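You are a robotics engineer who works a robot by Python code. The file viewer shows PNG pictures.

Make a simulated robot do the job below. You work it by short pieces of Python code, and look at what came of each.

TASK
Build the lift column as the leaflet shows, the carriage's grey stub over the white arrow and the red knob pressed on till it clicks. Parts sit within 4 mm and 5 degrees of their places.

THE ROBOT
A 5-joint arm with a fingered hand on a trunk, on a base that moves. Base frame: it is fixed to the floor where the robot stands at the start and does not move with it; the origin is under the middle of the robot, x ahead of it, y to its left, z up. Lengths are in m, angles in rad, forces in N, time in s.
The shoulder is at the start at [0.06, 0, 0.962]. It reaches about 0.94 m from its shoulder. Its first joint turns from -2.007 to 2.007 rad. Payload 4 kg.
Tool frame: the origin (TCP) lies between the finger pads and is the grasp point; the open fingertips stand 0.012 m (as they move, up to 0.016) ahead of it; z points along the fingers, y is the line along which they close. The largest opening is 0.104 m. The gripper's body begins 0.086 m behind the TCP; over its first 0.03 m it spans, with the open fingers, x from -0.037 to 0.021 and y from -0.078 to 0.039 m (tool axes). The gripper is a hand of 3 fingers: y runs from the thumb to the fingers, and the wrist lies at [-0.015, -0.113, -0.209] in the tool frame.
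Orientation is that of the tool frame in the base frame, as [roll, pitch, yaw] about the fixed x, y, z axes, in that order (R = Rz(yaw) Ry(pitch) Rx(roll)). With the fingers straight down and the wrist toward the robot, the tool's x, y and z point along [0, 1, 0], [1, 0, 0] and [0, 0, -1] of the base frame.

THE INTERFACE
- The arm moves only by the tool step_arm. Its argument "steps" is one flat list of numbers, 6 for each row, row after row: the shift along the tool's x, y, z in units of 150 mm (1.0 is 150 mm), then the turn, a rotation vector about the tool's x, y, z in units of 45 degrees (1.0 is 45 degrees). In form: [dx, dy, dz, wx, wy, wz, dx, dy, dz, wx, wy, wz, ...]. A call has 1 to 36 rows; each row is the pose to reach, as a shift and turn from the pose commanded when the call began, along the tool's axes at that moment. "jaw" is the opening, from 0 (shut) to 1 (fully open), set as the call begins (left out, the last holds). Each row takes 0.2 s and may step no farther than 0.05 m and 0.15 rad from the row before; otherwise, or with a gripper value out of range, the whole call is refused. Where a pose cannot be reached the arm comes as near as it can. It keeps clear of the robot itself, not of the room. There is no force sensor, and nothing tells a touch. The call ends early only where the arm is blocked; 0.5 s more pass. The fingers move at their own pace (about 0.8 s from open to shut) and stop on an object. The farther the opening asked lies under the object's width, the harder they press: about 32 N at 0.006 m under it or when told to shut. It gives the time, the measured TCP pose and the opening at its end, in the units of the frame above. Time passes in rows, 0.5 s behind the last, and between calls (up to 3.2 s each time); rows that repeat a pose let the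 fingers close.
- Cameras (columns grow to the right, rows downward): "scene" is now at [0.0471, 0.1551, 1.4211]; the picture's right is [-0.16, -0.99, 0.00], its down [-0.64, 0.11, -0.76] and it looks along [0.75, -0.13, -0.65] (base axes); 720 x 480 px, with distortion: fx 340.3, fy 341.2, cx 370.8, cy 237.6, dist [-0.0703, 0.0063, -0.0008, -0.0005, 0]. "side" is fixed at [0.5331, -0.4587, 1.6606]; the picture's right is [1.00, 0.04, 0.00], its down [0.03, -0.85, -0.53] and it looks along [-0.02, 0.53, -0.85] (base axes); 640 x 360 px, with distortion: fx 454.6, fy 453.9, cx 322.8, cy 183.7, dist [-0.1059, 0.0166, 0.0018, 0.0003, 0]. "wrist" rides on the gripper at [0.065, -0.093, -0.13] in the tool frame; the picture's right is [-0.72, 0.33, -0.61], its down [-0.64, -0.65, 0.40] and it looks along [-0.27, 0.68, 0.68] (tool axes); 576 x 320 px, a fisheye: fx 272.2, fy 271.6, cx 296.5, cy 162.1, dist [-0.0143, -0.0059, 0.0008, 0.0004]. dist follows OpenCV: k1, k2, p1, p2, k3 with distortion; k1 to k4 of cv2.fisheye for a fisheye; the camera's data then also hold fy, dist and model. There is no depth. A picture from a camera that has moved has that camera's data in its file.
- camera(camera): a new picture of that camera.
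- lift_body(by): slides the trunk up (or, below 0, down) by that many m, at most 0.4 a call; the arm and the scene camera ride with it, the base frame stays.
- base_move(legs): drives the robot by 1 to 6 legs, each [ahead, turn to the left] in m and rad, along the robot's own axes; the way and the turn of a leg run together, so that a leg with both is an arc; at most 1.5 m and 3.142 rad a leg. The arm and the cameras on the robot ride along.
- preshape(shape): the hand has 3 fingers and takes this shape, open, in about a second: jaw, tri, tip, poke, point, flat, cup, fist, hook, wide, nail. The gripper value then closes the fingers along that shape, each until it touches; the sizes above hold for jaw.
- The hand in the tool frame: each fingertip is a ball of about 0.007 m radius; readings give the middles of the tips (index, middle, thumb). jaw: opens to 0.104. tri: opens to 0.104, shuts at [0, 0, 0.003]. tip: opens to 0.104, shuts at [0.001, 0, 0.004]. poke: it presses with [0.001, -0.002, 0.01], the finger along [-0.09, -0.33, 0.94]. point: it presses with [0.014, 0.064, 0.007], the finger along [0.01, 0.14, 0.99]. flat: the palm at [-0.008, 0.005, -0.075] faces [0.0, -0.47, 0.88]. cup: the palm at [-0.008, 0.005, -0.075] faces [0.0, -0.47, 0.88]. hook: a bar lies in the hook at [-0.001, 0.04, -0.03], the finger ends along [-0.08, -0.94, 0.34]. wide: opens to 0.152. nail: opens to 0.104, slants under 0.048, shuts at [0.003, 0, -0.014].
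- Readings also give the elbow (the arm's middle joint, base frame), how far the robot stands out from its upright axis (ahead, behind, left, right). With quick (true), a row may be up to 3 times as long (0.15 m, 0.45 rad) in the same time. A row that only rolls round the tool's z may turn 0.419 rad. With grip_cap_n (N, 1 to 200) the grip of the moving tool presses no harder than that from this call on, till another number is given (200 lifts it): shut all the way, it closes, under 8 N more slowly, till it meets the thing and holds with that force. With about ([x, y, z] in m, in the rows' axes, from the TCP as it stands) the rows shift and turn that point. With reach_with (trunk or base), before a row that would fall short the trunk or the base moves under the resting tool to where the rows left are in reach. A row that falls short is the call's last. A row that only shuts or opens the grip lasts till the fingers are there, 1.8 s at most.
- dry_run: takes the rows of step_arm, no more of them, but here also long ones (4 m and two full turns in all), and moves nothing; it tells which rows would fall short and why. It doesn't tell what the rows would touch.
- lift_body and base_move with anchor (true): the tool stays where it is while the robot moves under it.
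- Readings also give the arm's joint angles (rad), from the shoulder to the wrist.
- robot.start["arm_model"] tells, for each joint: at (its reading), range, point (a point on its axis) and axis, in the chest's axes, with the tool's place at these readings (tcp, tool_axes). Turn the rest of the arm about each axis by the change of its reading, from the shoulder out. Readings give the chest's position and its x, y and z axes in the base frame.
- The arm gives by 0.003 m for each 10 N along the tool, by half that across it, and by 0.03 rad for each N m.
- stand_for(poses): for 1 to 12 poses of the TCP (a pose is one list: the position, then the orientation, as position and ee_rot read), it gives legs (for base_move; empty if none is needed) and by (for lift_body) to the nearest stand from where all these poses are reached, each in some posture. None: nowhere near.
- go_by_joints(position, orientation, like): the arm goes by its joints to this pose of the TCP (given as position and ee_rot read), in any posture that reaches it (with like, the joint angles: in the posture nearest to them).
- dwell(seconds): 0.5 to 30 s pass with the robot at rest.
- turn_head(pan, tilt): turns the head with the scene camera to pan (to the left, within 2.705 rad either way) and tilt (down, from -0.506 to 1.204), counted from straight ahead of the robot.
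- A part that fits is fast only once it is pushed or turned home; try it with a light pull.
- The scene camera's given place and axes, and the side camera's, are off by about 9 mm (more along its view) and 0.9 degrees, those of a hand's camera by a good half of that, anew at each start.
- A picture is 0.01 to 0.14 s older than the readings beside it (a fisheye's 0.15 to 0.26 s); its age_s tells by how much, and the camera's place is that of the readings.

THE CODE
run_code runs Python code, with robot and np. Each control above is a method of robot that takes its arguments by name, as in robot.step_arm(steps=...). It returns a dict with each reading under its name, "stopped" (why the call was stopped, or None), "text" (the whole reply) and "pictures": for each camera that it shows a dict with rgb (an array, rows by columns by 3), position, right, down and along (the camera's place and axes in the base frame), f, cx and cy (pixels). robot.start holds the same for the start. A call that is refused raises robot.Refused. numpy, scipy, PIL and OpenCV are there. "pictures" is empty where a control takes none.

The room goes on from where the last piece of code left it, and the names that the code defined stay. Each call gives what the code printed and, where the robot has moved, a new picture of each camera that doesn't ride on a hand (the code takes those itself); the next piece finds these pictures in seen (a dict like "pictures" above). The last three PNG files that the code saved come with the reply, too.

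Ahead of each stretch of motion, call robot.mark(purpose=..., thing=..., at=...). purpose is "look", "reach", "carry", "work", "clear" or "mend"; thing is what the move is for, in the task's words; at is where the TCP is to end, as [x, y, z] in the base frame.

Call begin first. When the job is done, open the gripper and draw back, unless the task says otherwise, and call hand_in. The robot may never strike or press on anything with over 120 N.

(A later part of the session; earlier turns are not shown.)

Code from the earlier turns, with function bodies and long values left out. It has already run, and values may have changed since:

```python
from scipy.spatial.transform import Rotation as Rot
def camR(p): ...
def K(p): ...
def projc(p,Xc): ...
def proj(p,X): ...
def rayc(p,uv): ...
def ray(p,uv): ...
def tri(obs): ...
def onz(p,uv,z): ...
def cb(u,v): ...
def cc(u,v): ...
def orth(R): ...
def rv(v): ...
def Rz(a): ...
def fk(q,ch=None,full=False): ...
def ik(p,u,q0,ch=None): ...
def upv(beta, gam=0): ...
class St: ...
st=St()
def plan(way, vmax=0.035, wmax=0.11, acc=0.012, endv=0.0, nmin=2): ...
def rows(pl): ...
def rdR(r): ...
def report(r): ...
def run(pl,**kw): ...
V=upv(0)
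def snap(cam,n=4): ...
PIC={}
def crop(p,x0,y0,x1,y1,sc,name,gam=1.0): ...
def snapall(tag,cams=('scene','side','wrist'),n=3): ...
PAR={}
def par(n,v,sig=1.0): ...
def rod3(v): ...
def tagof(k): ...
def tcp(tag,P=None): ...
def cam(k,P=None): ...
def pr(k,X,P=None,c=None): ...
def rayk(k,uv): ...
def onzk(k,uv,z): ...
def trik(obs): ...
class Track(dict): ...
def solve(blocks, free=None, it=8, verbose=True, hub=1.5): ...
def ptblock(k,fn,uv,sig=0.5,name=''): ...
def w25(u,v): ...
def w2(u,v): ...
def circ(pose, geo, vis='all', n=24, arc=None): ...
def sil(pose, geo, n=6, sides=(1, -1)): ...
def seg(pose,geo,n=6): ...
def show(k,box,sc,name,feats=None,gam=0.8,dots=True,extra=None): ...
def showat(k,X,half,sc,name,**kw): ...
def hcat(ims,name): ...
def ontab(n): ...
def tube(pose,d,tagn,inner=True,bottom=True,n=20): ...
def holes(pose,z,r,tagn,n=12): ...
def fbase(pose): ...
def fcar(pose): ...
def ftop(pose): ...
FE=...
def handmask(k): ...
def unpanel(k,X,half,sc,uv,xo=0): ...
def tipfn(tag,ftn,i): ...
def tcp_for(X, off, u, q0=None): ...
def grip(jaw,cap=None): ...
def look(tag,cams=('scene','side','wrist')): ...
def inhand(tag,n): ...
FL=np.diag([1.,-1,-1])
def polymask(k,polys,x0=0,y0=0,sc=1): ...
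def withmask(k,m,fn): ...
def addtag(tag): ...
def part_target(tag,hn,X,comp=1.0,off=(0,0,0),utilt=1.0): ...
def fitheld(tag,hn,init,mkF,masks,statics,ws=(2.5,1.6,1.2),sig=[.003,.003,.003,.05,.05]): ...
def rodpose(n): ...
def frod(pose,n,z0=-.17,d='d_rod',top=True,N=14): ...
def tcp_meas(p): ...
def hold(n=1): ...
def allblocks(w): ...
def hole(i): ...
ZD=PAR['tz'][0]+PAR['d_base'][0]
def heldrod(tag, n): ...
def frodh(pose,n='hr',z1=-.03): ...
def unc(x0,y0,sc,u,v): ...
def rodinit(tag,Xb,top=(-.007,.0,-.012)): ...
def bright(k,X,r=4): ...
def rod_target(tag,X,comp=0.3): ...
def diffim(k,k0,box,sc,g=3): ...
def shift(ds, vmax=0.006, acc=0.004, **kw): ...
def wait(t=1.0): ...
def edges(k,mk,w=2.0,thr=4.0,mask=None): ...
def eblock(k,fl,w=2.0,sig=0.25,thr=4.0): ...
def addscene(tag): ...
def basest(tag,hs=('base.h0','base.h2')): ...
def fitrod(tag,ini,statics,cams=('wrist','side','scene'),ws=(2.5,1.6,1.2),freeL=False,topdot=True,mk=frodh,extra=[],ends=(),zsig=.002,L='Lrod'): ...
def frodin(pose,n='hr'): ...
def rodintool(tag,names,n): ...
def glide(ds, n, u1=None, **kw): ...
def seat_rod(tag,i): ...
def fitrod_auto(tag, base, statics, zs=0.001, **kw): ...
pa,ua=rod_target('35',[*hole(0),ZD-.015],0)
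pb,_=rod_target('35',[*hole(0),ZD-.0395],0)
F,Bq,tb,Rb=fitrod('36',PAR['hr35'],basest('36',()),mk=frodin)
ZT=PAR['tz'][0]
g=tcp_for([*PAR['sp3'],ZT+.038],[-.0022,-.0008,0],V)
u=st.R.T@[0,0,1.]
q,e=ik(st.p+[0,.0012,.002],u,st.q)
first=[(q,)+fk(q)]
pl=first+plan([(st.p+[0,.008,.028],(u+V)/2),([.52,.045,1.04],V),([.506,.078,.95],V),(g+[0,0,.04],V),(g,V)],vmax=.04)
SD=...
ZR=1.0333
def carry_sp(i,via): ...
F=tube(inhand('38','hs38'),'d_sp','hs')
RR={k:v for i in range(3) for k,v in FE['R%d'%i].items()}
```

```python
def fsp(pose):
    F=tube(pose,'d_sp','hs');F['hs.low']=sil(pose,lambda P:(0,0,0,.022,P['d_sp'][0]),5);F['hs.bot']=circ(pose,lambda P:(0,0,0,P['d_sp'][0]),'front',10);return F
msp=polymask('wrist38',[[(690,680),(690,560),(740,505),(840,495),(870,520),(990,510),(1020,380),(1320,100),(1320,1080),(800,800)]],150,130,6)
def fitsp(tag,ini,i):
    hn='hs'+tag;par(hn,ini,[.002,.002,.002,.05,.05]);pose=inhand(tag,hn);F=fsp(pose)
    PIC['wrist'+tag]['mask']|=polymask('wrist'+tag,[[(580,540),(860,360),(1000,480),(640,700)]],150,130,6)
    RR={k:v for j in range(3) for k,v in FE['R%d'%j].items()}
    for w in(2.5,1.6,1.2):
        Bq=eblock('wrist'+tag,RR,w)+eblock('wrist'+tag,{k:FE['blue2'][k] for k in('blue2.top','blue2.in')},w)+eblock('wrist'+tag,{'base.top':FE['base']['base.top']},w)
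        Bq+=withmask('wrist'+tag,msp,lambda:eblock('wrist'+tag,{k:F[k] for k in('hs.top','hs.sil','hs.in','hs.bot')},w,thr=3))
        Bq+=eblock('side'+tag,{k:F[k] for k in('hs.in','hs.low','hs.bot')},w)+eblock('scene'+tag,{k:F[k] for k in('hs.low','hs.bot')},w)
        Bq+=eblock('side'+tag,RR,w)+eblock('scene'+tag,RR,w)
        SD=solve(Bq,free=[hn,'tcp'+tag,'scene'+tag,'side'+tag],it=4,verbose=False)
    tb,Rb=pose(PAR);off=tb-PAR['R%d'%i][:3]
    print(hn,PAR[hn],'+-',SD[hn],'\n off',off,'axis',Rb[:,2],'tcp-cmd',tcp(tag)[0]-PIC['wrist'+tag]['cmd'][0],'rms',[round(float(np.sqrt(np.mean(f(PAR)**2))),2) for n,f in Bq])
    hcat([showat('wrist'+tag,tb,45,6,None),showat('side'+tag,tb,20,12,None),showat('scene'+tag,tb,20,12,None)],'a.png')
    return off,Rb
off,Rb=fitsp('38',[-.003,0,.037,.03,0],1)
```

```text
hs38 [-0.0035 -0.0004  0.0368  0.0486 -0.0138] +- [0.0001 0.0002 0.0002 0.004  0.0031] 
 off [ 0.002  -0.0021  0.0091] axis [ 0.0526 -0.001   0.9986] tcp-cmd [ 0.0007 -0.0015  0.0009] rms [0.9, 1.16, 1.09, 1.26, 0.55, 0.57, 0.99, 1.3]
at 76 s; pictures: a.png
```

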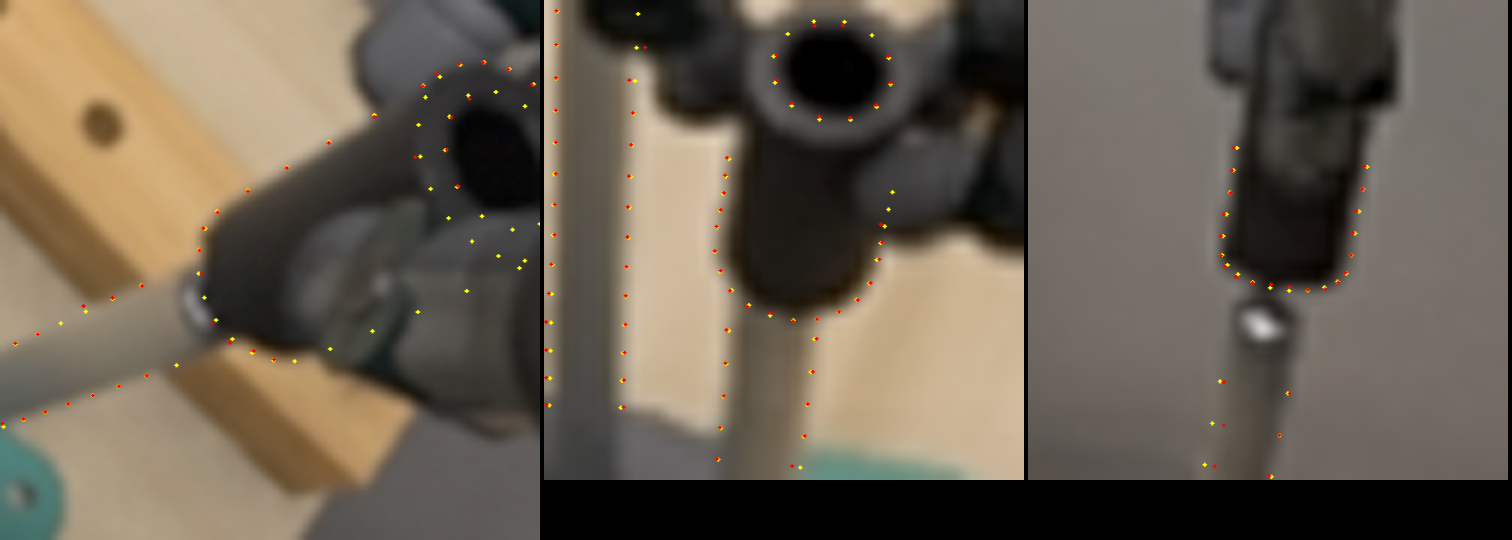

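```python
def part_target(tag,hn,X,comp=0.4,off=(0,0,0),utilt=1.0):
    v=PAR[hn];Rh=rod3([v[3],v[4],v[5] if len(v)>5 else 0])@FL
    t,R=tcp(tag);tm,Rm=tcp_meas(PIC['wrist'+tag]);pc,Rc=PIC['wrist'+tag]['cmd']
    ta=t-(1-comp)*(tm-pc);Ra=rod3(-(1-comp)*Rot.from_matrix(Rm@Rc.T).as_rotvec())@R
    o=Rc.T@(ta+Ra@(v[:3]+Rh@np.array(off))-pc);u=Rc.T@Ra@Rh[:,2];u=utilt*u+(1-utilt)*(Rc.T@[0,0,1.]);u/=np.linalg.norm(u)
    return tcp_for(X,o,u),u
def start_sp(tag,i):
    T=PAR['R%d'%i][:3]
    p1,u1=part_target(tag,'hs'+tag,T+[0,0,.004]);p2,_=part_target(tag,'hs'+tag,T+[0,0,-.008])
    run(plan([(p1,u1),(p2,u1)],vmax=.004,acc=.003))
start_sp('38',1)
look(39);addscene('39')
off,Rb=fitsp('39',PAR['hs38'],1)
```

```text
t 77.3 stopped None cmd [ 0.5556 -0.0822  1.0614] read-cmd [0.0007 0.0002 0.0004] fk-cmd [ 0.0003  0.0002 -0.0007]
   rot read-cmd [0.0008 0.0012 0.0023] fk-cmd [0.     0.0012 0.0009] w 0.0131 chest [0.0003, 0.0002, 0.9616] [-0.0013, 0.0, 0.003]
   tips [[0.0055, 0.0118, 0.0041], [-0.0108, 0.0141, 0.0027], [0.0001, -0.0152, 0.0025]]
hs39 [-0.0036  0.0005  0.0369  0.0065 -0.0071] +- [0.0001 0.0001 0.0002 0.0037 0.0029] 
 off [ 0.0008  0.0001 -0.0079] axis [-0.0423  0.0033  0.9991] tcp-cmd [ 0.0001 -0.0008  0.0009] rms [0.87, 1.05, 0.87, 0.79, 0.43, 0.58, 1.09, 1.33]
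at 77 s; pictures: scene, side, a.png
```

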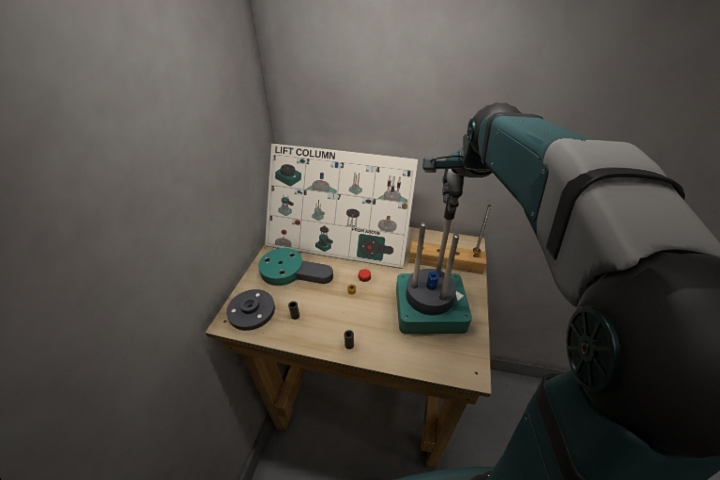

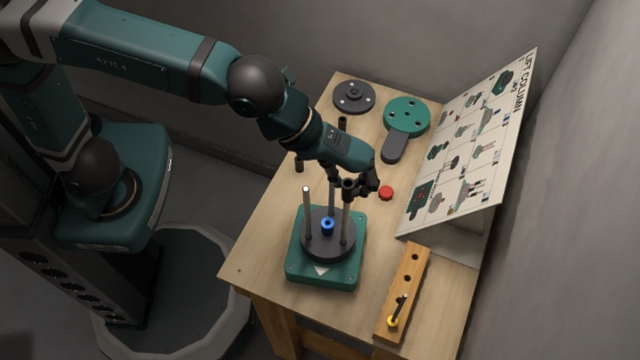

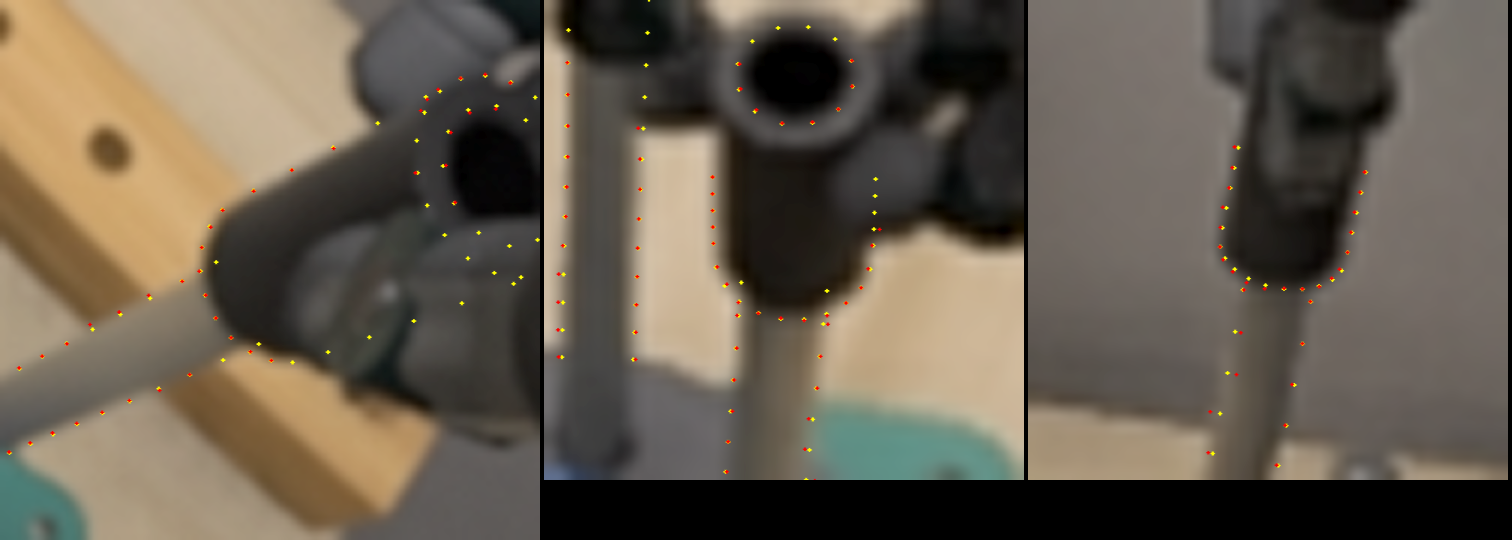

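```python
def down_sp(tag,i,depth=.087):
    T=PAR['R%d'%i][:3]
    p1,u1=part_target(tag,'hs'+tag,T+[0,0,-.02]);p2,_=part_target(tag,'hs'+tag,T+[0,0,-depth])
    run(plan([(p1,u1),(p2,u1)],vmax=.018,acc=.006))
down_sp('39',1)
look(40)
hcat([show('wrist40',(150,80,420,310),3,None,{}),show('side40',(280,150,390,260),7,None,{})],'a.png')
```

```text
t 79.3 stopped None cmd [ 0.5566 -0.0821  0.9826] read-cmd [ 0.0018 -0.0002 -0.0007] fk-cmd [ 0.0003  0.0004 -0.0002]
   rot read-cmd [ 0.0014 -0.0036 -0.0029] fk-cmd [ 0.0019 -0.0028 -0.0025] w 0.0131 chest [0.0005, 0.0002, 0.9616] [-0.0013, 0.0, 0.003]
   tips [[0.0055, 0.0118, 0.0041], [-0.0108, 0.0141, 0.0027], [0.0001, -0.0152, 0.0025]]
at 79 s; pictures: scene, side, a.png
```

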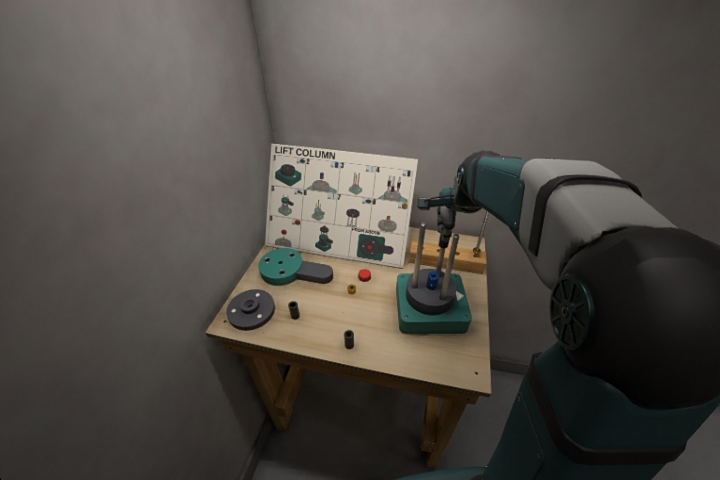

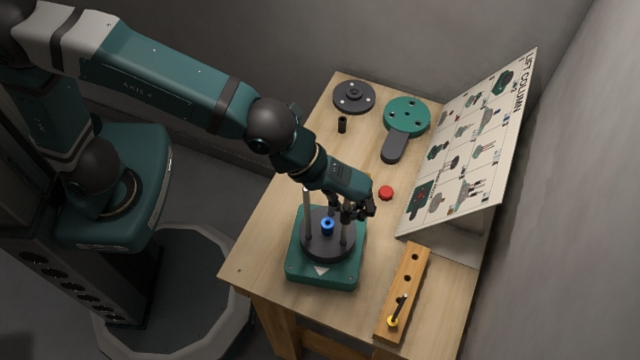

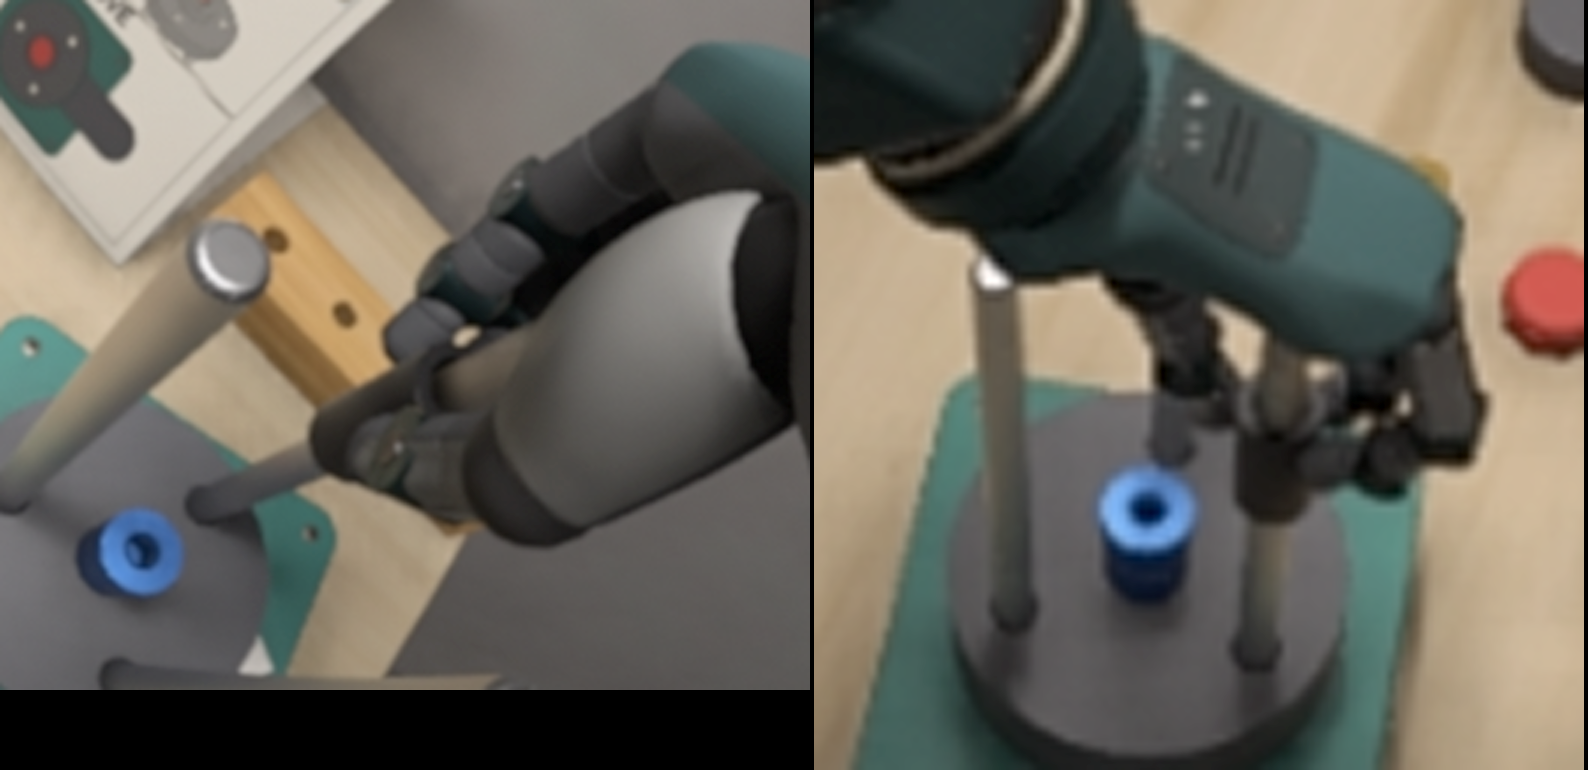

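```python
g=tcp_for([*PAR['sp2'],ZT+.038],[-.0022,-.0003,0],V)
robot.mark(purpose='clear',thing='spacer',at=[st.p[0],st.p[1],1.06])
pl=hold(2)+plan([([st.p[0],st.p[1],1.045],V),([.535,-.04,1.068],V),([.49,.05,1.045],V),([.456,.13,.93],V),(g+[0,0,.04],V),(g,V)],vmax=.04)
robot.mark(purpose='reach',thing='second spacer',at=list(g))
run(pl,jaw=0.42)
look(41);addscene('41')
hcat([show('wrist41',(180,130,370,310),4,None,FE['sp2']),show('side41',(290,150,370,260),7,None,{})],'a.png')
```

```text
t 84.1 stopped None cmd [0.4509 0.1448 0.7976] read-cmd [ 0.0005 -0.0021 -0.0004] fk-cmd [-0.0006 -0.0004 -0.0005]
   rot read-cmd [-0.0008 -0.0009 -0.0001] fk-cmd [-0.0018  0.0017  0.0013] w 0.0436 chest [0.0004, 0.0003, 0.9616] [-0.0013, 0.0, 0.003]
   tips [[0.0071, 0.0279, 0.0042], [-0.0112, 0.0288, 0.0046], [0.0, -0.0295, 0.0034]]
at 84 s; pictures: scene, side, a.png
```

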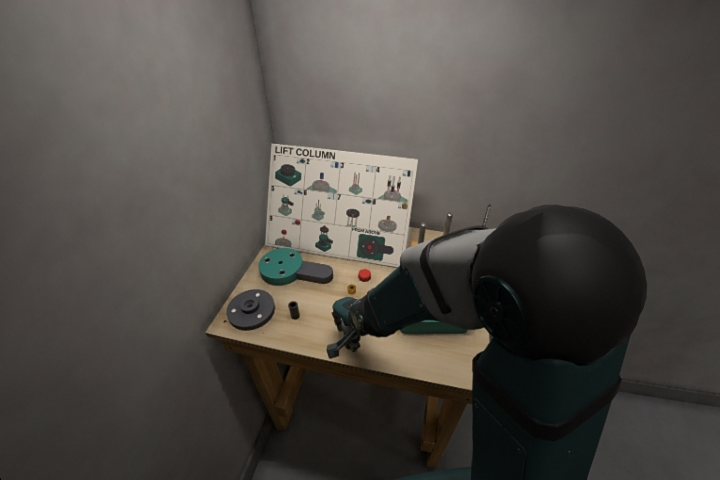

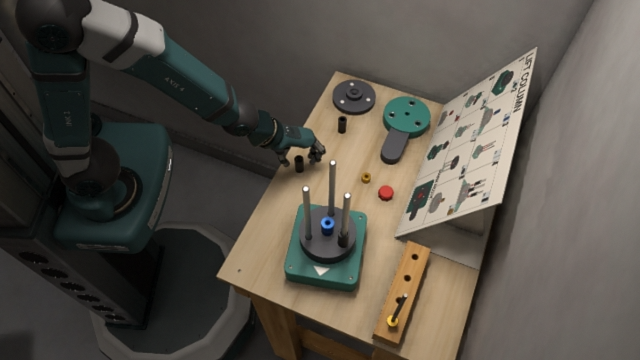

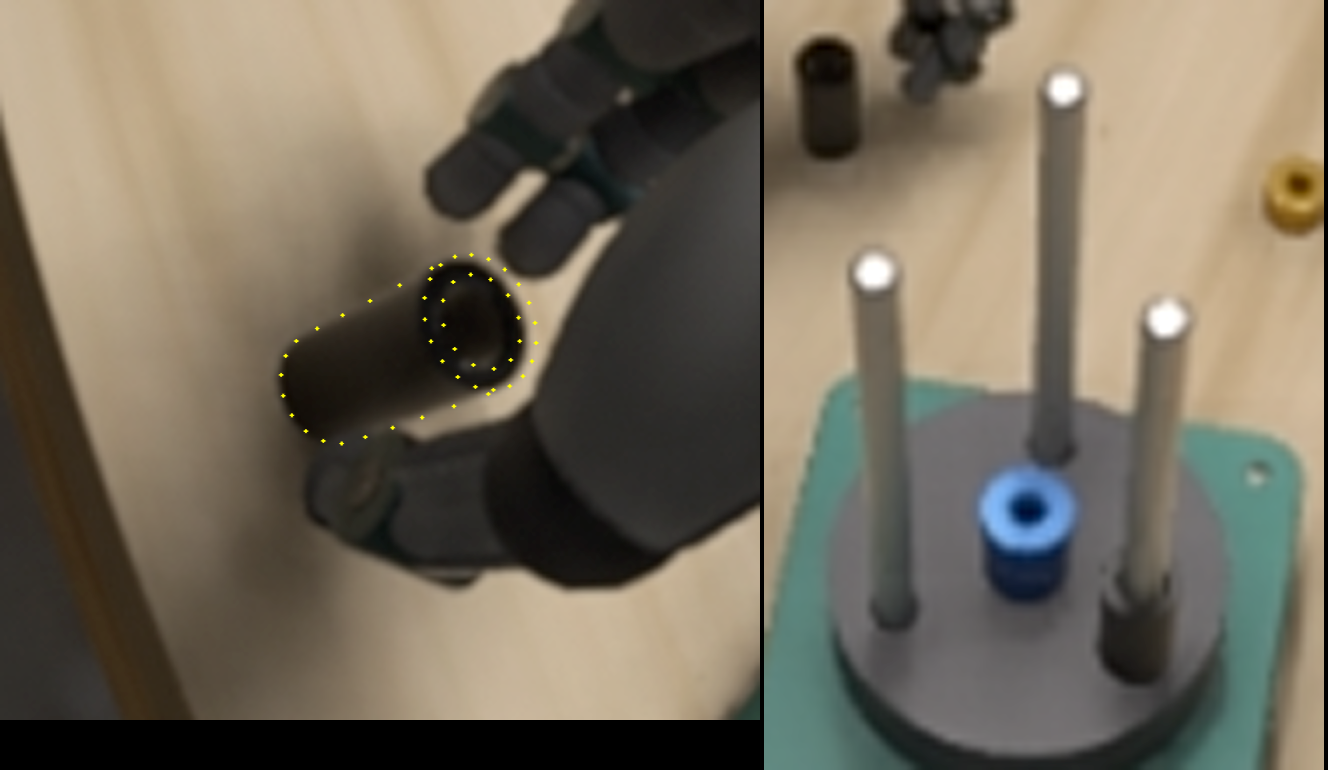

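```python
grip(0,14)
def carry_sp(i,via):
    h=tcp_for([*hole(i),ZR+.006+.037],[-.0043,0,0],V)
    robot.mark(purpose='carry',thing='spacer',at=[h[0],h[1],ZR-.05])
    run(plan([(v,V) for v in via]+[(h,V)],vmax=.04,acc=.012))
    wait(.5)
carry_sp(2,[st.p+[0,0,.05],[.462,.10,1.0],[.475,.02,1.08],[.484,-.04,1.088]])
look(42);addscene('42')
off,Rb=fitsp('42',[-.0035,0,.037,.03,-.01],2)
```

```text
t 85.8 stopped None cmd [0.4509 0.1448 0.7976] read-cmd [ 0.0004 -0.0022 -0.0001] fk-cmd [-0.0007 -0.0004  0.0002]
   rot read-cmd [-0.0008 -0.0009 -0.0001] fk-cmd [-0.0018  0.0017  0.0013] w 0.0159 chest [0.0003, 0.0003, 0.9616] [-0.0013, 0.0, 0.003]
   tips [[0.0065, 0.0122, 0.0041], [-0.0112, 0.0134, 0.0027], [-0.0001, -0.016, 0.0027]]
t 89.2 stopped None cmd [ 0.4887 -0.072   1.0763] read-cmd [ 0.0019  0.0008 -0.0007] fk-cmd [ 0.0002  0.0002 -0.    ]
   rot read-cmd [ 0.0012 -0.0039 -0.0025] fk-cmd [ 0.001  -0.0041 -0.0021] w 0.0135 chest [0.0003, 0.0003, 0.9616] [-0.0013, 0.0, 0.003]
   tips [[0.0065, 0.0124, 0.0037], [-0.0112, 0.0134, 0.0027], [0.0007, -0.0147, 0.003]]
hs42 [-0.0032 -0.0005  0.0375  0.024  -0.0264] +- [0.0001 0.0002 0.0003 0.004  0.003 ] 
 off [0.0001 0.0005 0.0058] axis [0.0273 0.0174 0.9995] tcp-cmd [ 0.0002 -0.0008  0.0002] rms [0.82, 1.06, 0.95, 1.08, 0.39, 0.58, 1.04, 1.21]
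at 90 s; pictures: scene, side, a.png
```

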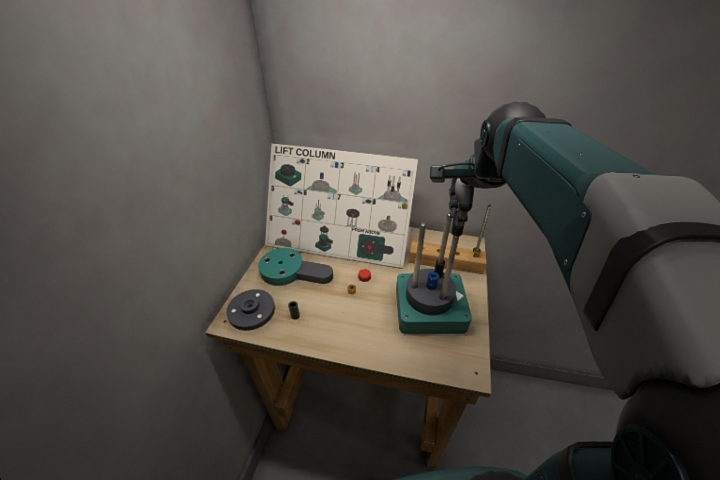

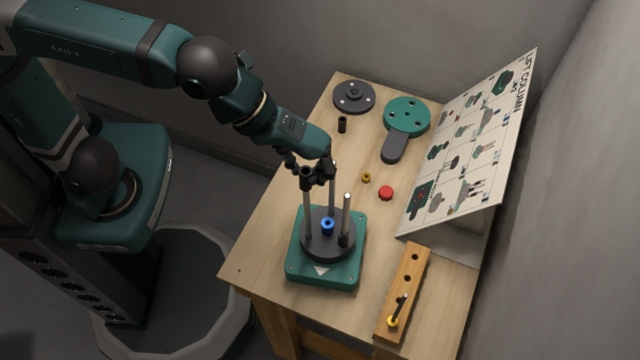

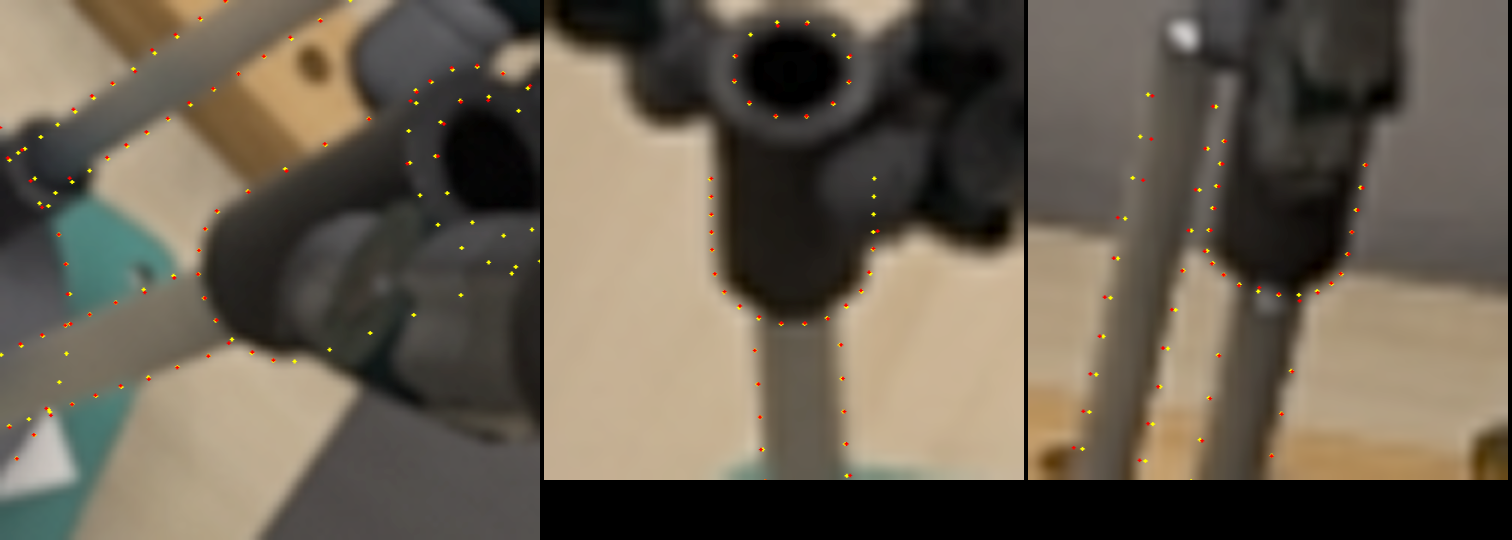

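```python
glide([(0,-.0003,-.014)],4)
look(43);addscene('43')
off,Rb=fitsp('43',PAR['hs42'],2)
if np.linalg.norm(off[:2])<.0015 and off[2]<-.006:
    down_sp('43',2);look(44)
    hcat([show('wrist44',(150,80,420,310),3,None,{}),show('side44',(260,140,370,260),7,None,{})],'b.png')
```

```text
t 90.8 stopped None cmd [ 0.4887 -0.0723  1.0623] read-cmd [ 0.0007 -0.0002 -0.0009] fk-cmd [ 0.0005 -0.0001 -0.0001]
   rot read-cmd [ 0.0012 -0.0039 -0.0019] fk-cmd [ 0.0004 -0.0039 -0.0016] w 0.0135 chest [0.0003, 0.0003, 0.9616] [-0.0013, 0.0, 0.003]
   tips [[0.0065, 0.0124, 0.0037], [-0.0112, 0.0134, 0.0027], [0.0007, -0.0147, 0.003]]
hs43 [-0.0032 -0.0003  0.0376  0.0217 -0.026 ] +- [0.0001 0.0002 0.0003 0.004  0.003 ] 
 off [-0.      0.0001 -0.008 ] axis [0.0251 0.0181 0.9995] tcp-cmd [-0.     -0.0008  0.0004] rms [0.74, 1.04, 0.77, 1.18, 0.49, 0.29, 1.1, 1.14]
t 92.7 stopped None cmd [ 0.4879 -0.0733  0.9834] read-cmd [ 0.0025 -0.0002 -0.0005] fk-cmd [ 0.0009 -0.0004 -0.0002]
   rot read-cmd [-0.0012 -0.0029  0.0016] fk-cmd [-0.0024 -0.0025  0.002 ] w 0.0136 chest [0.0005, 0.0002, 0.9616] [-0.0013, 0.0, 0.003]
   tips [[0.0064, 0.012, 0.004], [-0.0112, 0.0134, 0.0027], [0.0007, -0.0147, 0.003]]
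at 93 s; pictures: scene, side, a.png, b.png
```

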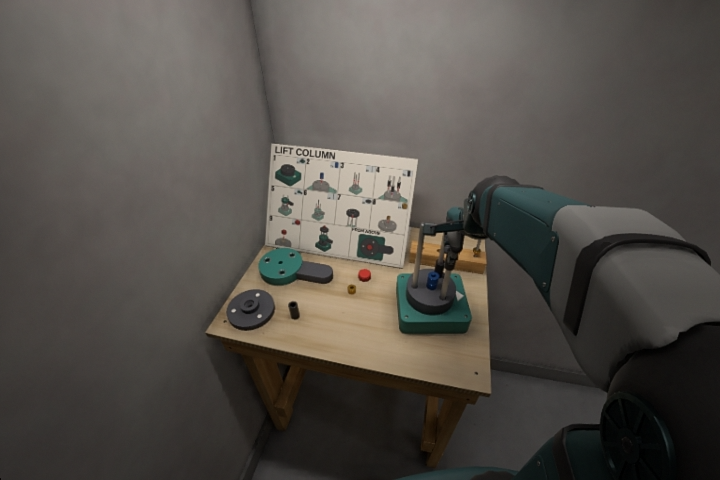

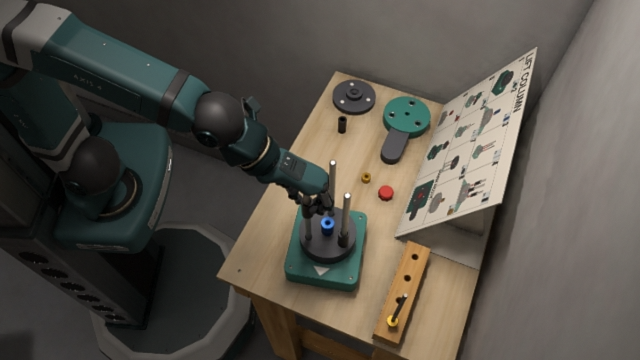

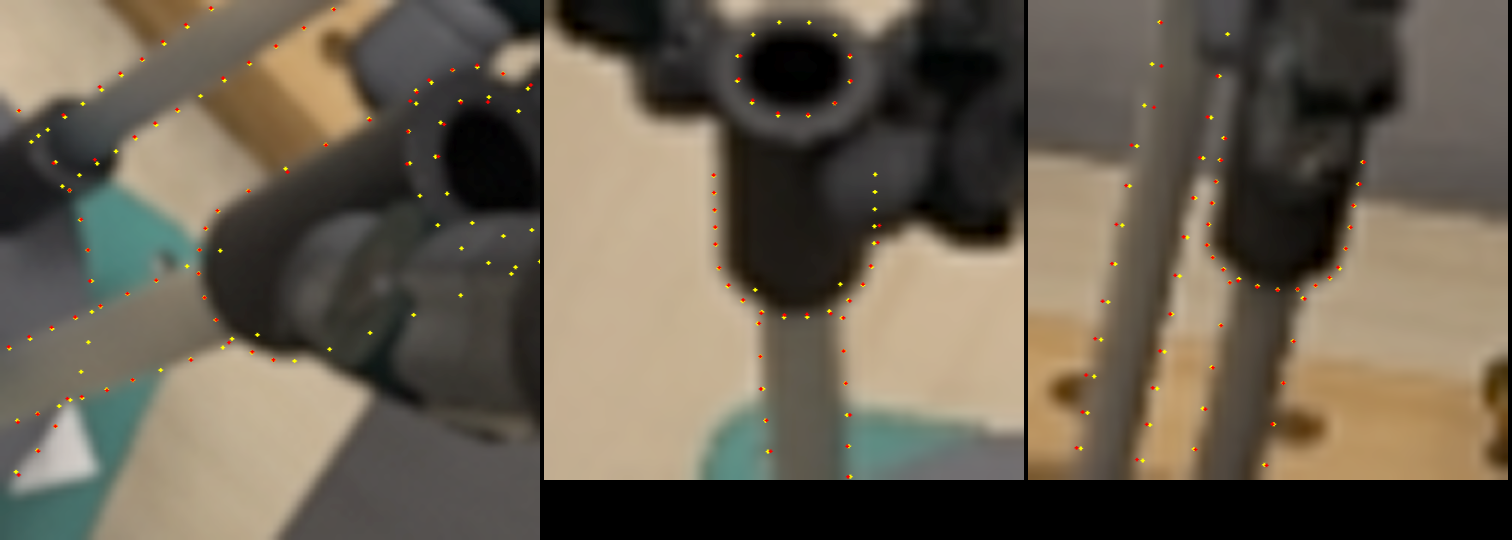

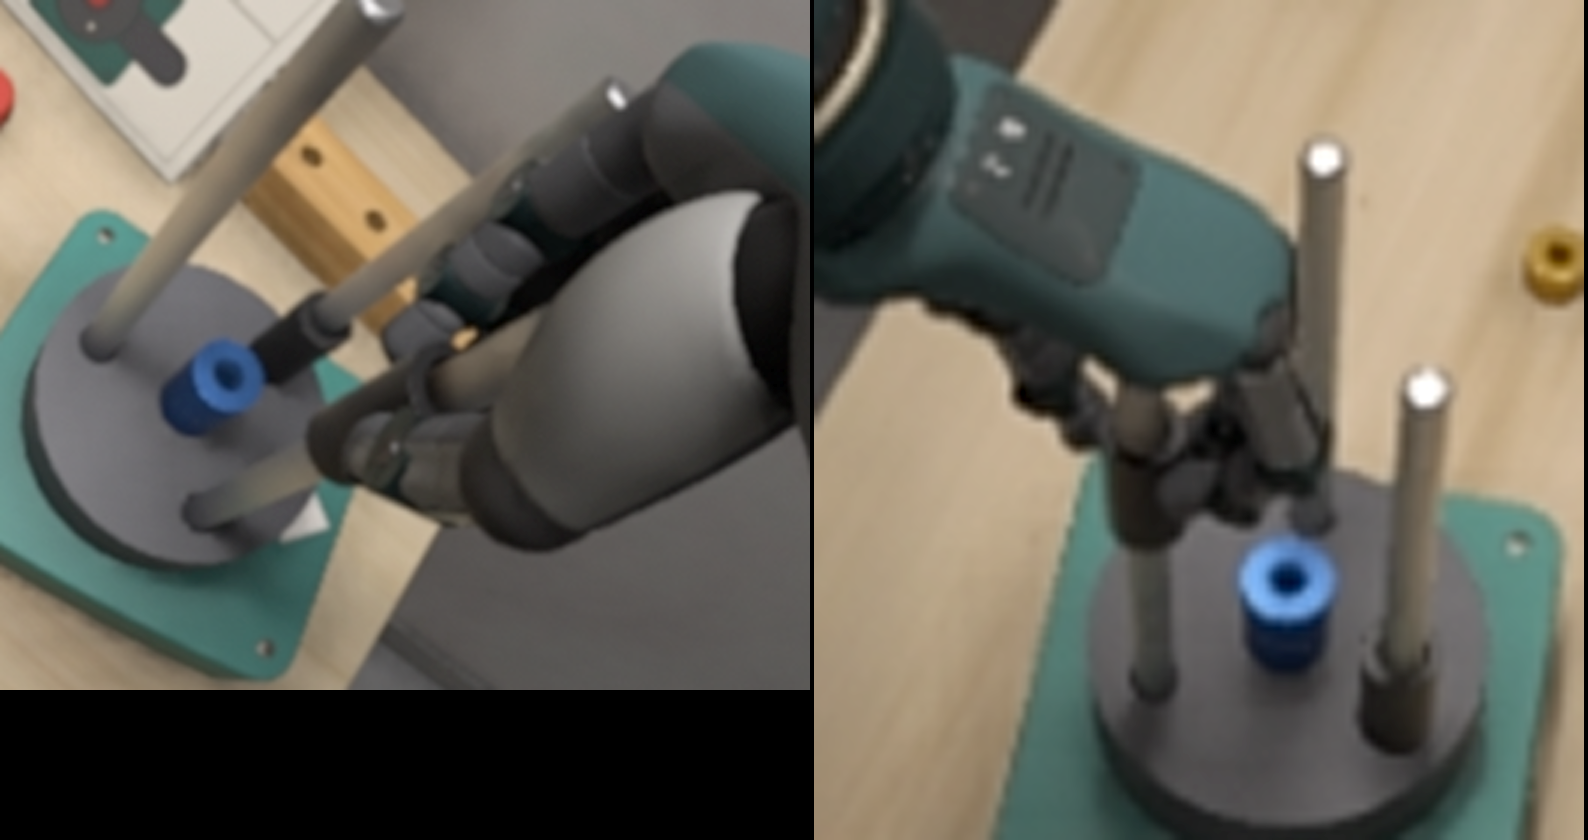

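```python
g=tcp_for([*PAR['sp1'],ZT+.038],[-.0022,-.0003,0],V)
robot.mark(purpose='clear',thing='spacer',at=[st.p[0],st.p[1],1.06])
pl=hold(2)+plan([([st.p[0],st.p[1],1.046],V),([.495,-.025,1.07],V),([.515,.08,1.045],V),([.545,.23,.94],V),(g+[0,-.002,.07],V)],vmax=.04)
robot.mark(purpose='reach',thing='third spacer',at=list(g))
run(pl,jaw=0.33)
look(45);addscene('45')
show('wrist45',(0,0,576,320),2.5,'a.png',{**FE['sp1'],**FE['car'],**FE['top']})
show('side45',(290,150,370,260),7,'b.png',{})
```

```text
t 97.5 stopped None cmd [0.5499 0.2666 0.8676] read-cmd [ 0.0016 -0.0002 -0.0006] fk-cmd [ 0.001  -0.0009 -0.0006]
   rot read-cmd [-0.0021  0.0019 -0.0009] fk-cmd [-0.0019  0.0037 -0.0021] w 0.0349 chest [0.0004, 0.0004, 0.9616] [-0.0013, 0.0, 0.003]
   tips [[0.0058, 0.0239, 0.0044], [-0.0115, 0.0244, 0.0036], [0.0009, -0.0248, 0.0026]]
at 98 s; pictures: scene, side, a.png, b.png
```

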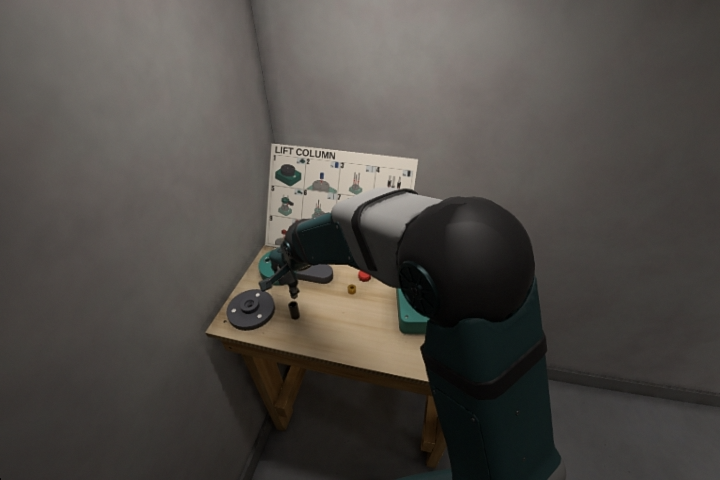

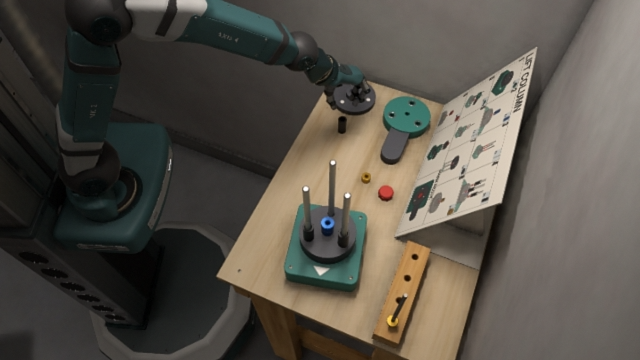

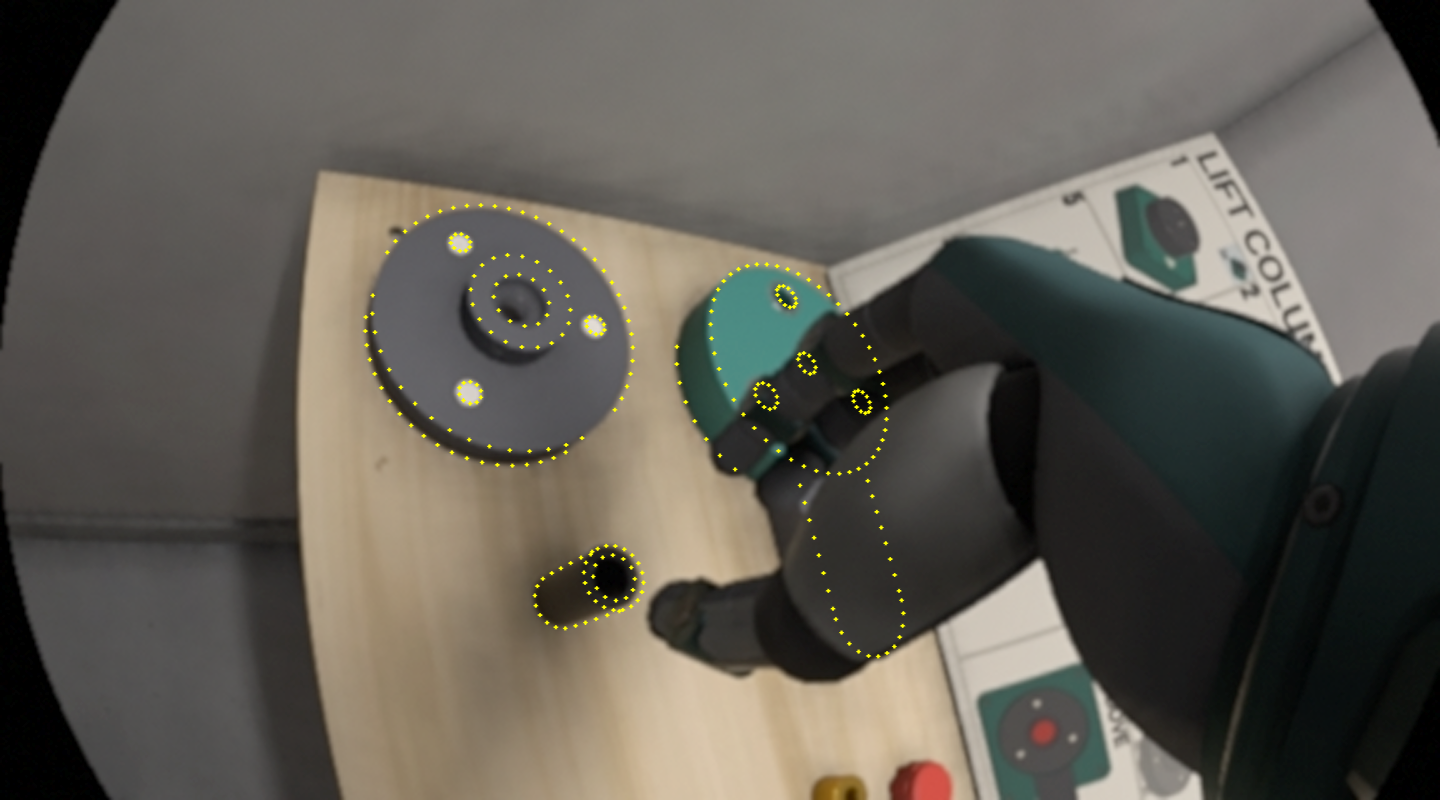

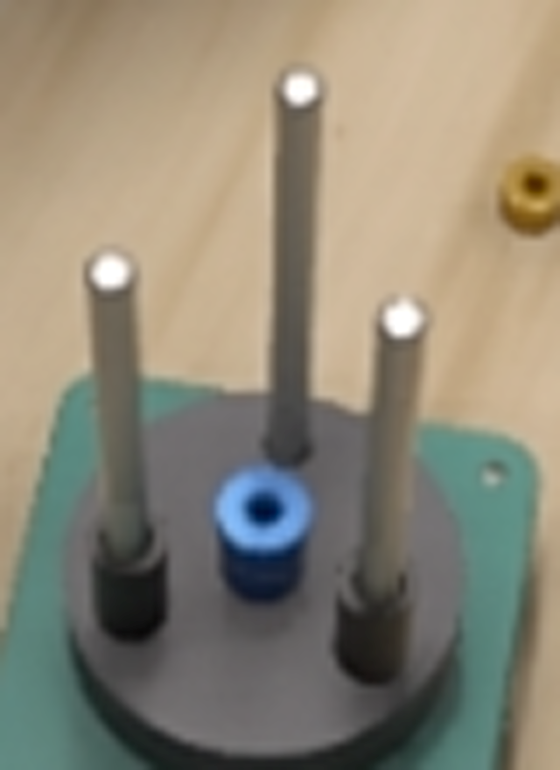

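```python
run(plan([(g+[0,0,.03],V),(g,V)],vmax=.025,acc=.012),jaw=.4)
grip(0,14)
carry_sp(0,[st.p+[0,0,.05],[.546,.19,.98],[.536,.07,1.075],[.532,.01,1.085]])
look(46);addscene('46')
off,Rb=fitsp('46',[-.0033,0,.037,.03,-.015],0)
```

```text
t 98.9 stopped None cmd [0.5499 0.2686 0.7976] read-cmd [-0.0006 -0.0007 -0.0005] fk-cmd [-0.0005  0.0004 -0.001 ]
   rot read-cmd [ 0.0014  0.0081 -0.0021] fk-cmd [ 0.0003  0.006  -0.0033] w 0.0406 chest [0.0004, 0.0004, 0.9616] [-0.0013, 0.0, 0.003]
   tips [[0.0059, 0.028, 0.0042], [-0.0108, 0.0271, 0.004], [0.0, -0.0278, 0.0029]]
t 100.4 stopped None cmd [0.5499 0.2686 0.7976] read-cmd [-0.0006 -0.0008  0.    ] fk-cmd [-0.0002  0.0005  0.0002]
   rot read-cmd [ 0.0024  0.0064 -0.0021] fk-cmd [ 0.0012  0.0042 -0.0033] w 0.0143 chest [0.0003, 0.0003, 0.9616] [-0.0013, 0.0, 0.003]
   tips [[0.0068, 0.0132, 0.0035], [-0.0112, 0.0133, 0.0039], [0.0, -0.0167, 0.0033]]
t 103.9 stopped None cmd [ 0.531  -0.0174  1.0763] read-cmd [0.0009 0.0005 0.0009] fk-cmd [0.0006 0.0005 0.0006]
   rot read-cmd [ 0.0019 -0.0017 -0.0008] fk-cmd [ 0.0011 -0.0019 -0.0006] w 0.0127 chest [0.0003, 0.0003, 0.9616] [-0.0013, 0.0, 0.003]
   tips [[0.0077, 0.0116, 0.0033], [-0.0123, 0.0138, 0.0034], [-0.0002, -0.015, 0.0039]]
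hs46 [-0.0044 -0.001   0.0367  0.0271 -0.0192] +- [0.0001 0.0002 0.0003 0.004  0.0033] 
 off [-0.0003  0.0001  0.0065] axis [0.0272 0.0149 0.9995] tcp-cmd [ 0.0007 -0.0006  0.0003] rms [1.21, 0.87, 0.87, 0.99, 0.73, 0.66, 0.92, 1.26]
at 104 s; pictures: scene, side, a.png
```

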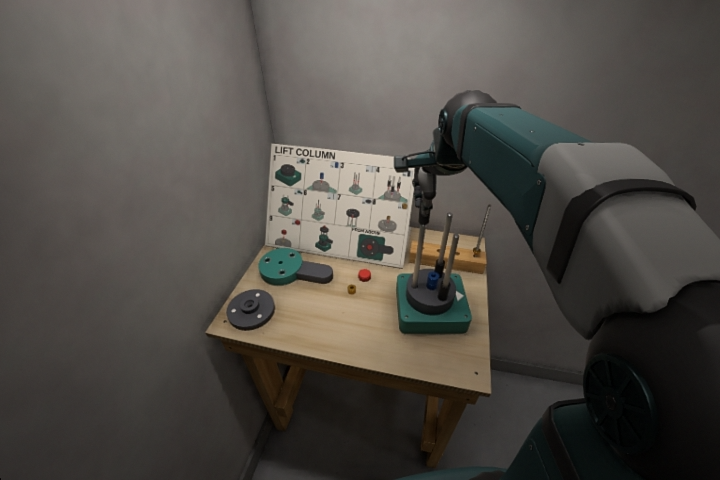

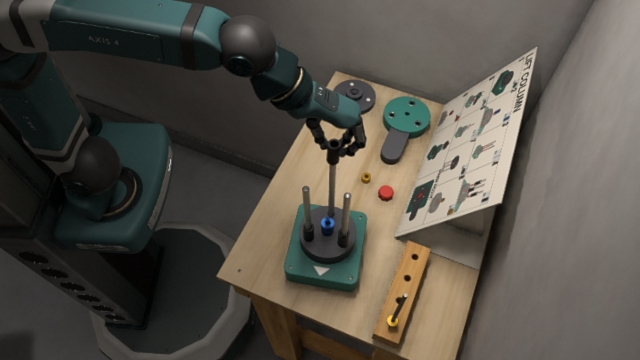

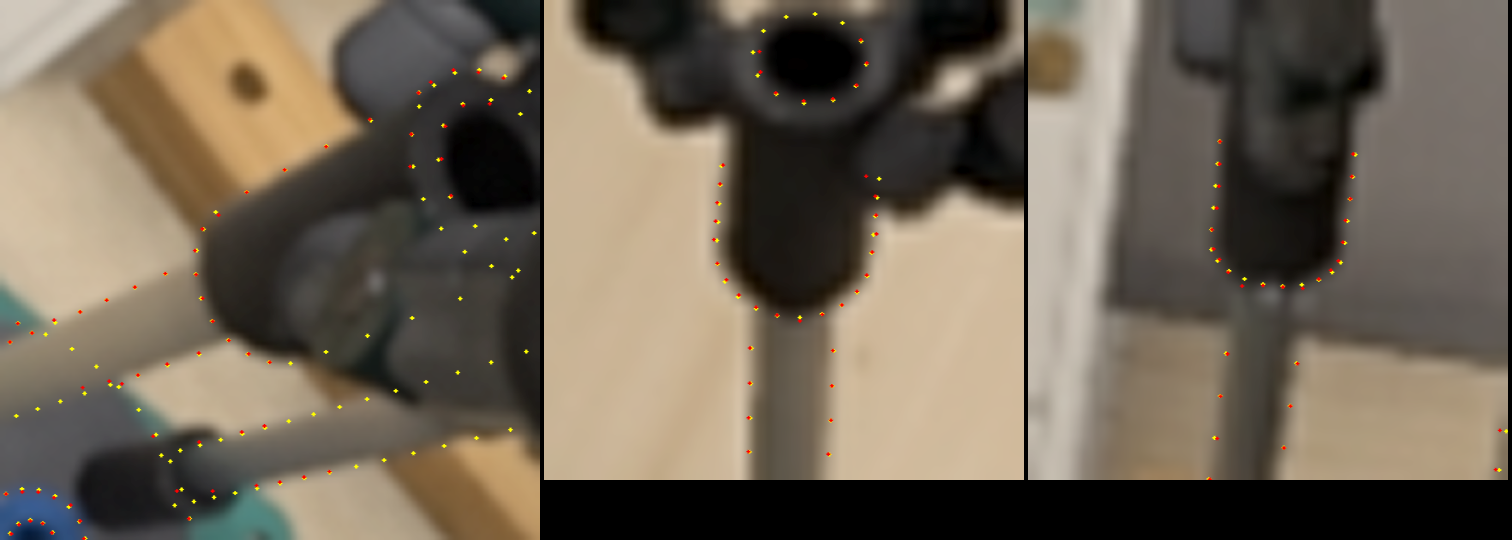

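```python
glide([(.0004,0,-.0145)],4)
look(47);addscene('47')
off,Rb=fitsp('47',PAR['hs46'],0)
if np.linalg.norm(off[:2])<.0015 and off[2]<-.006:
    down_sp('47',0);look(48)
    hcat([show('wrist48',(150,80,420,310),3,None,{}),show('side48',(260,120,380,260),6,None,{})],'b.png')
```

```text
t 105.5 stopped None cmd [ 0.5314 -0.0174  1.0618] read-cmd [ 0.0003 -0.0012 -0.0005] fk-cmd [-0.0002 -0.0004 -0.0006]
   rot read-cmd [-0.0001 -0.0016 -0.0008] fk-cmd [ 0.0013  0.0011 -0.0026] w 0.0127 chest [0.0003, 0.0002, 0.9616] [-0.0013, 0.0, 0.003]
   tips [[0.0077, 0.0116, 0.0033], [-0.0123, 0.0138, 0.0034], [-0.0002, -0.015, 0.0039]]
hs47 [-0.0045 -0.0012  0.0366  0.0285 -0.0223] +- [0.0001 0.0002 0.0003 0.0042 0.0032] 
 off [-0.0004 -0.0004 -0.0073] axis [0.0295 0.0189 0.9994] tcp-cmd [ 0.0004 -0.0011  0.0008] rms [1.21, 1.28, 0.86, 1.14, 0.55, 0.58, 0.91, 1.25]
t 107.6 stopped None cmd [ 0.5306 -0.018   0.9821] read-cmd [ 0.0028  0.0008 -0.0002] fk-cmd [ 0.0007  0.0004 -0.0002]
   rot read-cmd [0.0008 0.0005 0.0007] fk-cmd [0.0006 0.0006 0.0002] w 0.0135 chest [0.0003, 0.0003, 0.9616] [-0.0013, 0.0, 0.003]
   tips [[0.0059, 0.0102, 0.0036], [-0.0101, 0.0132, 0.0034], [0.0008, -0.0163, 0.003]]
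at 108 s; pictures: scene, side, a.png, b.png
```

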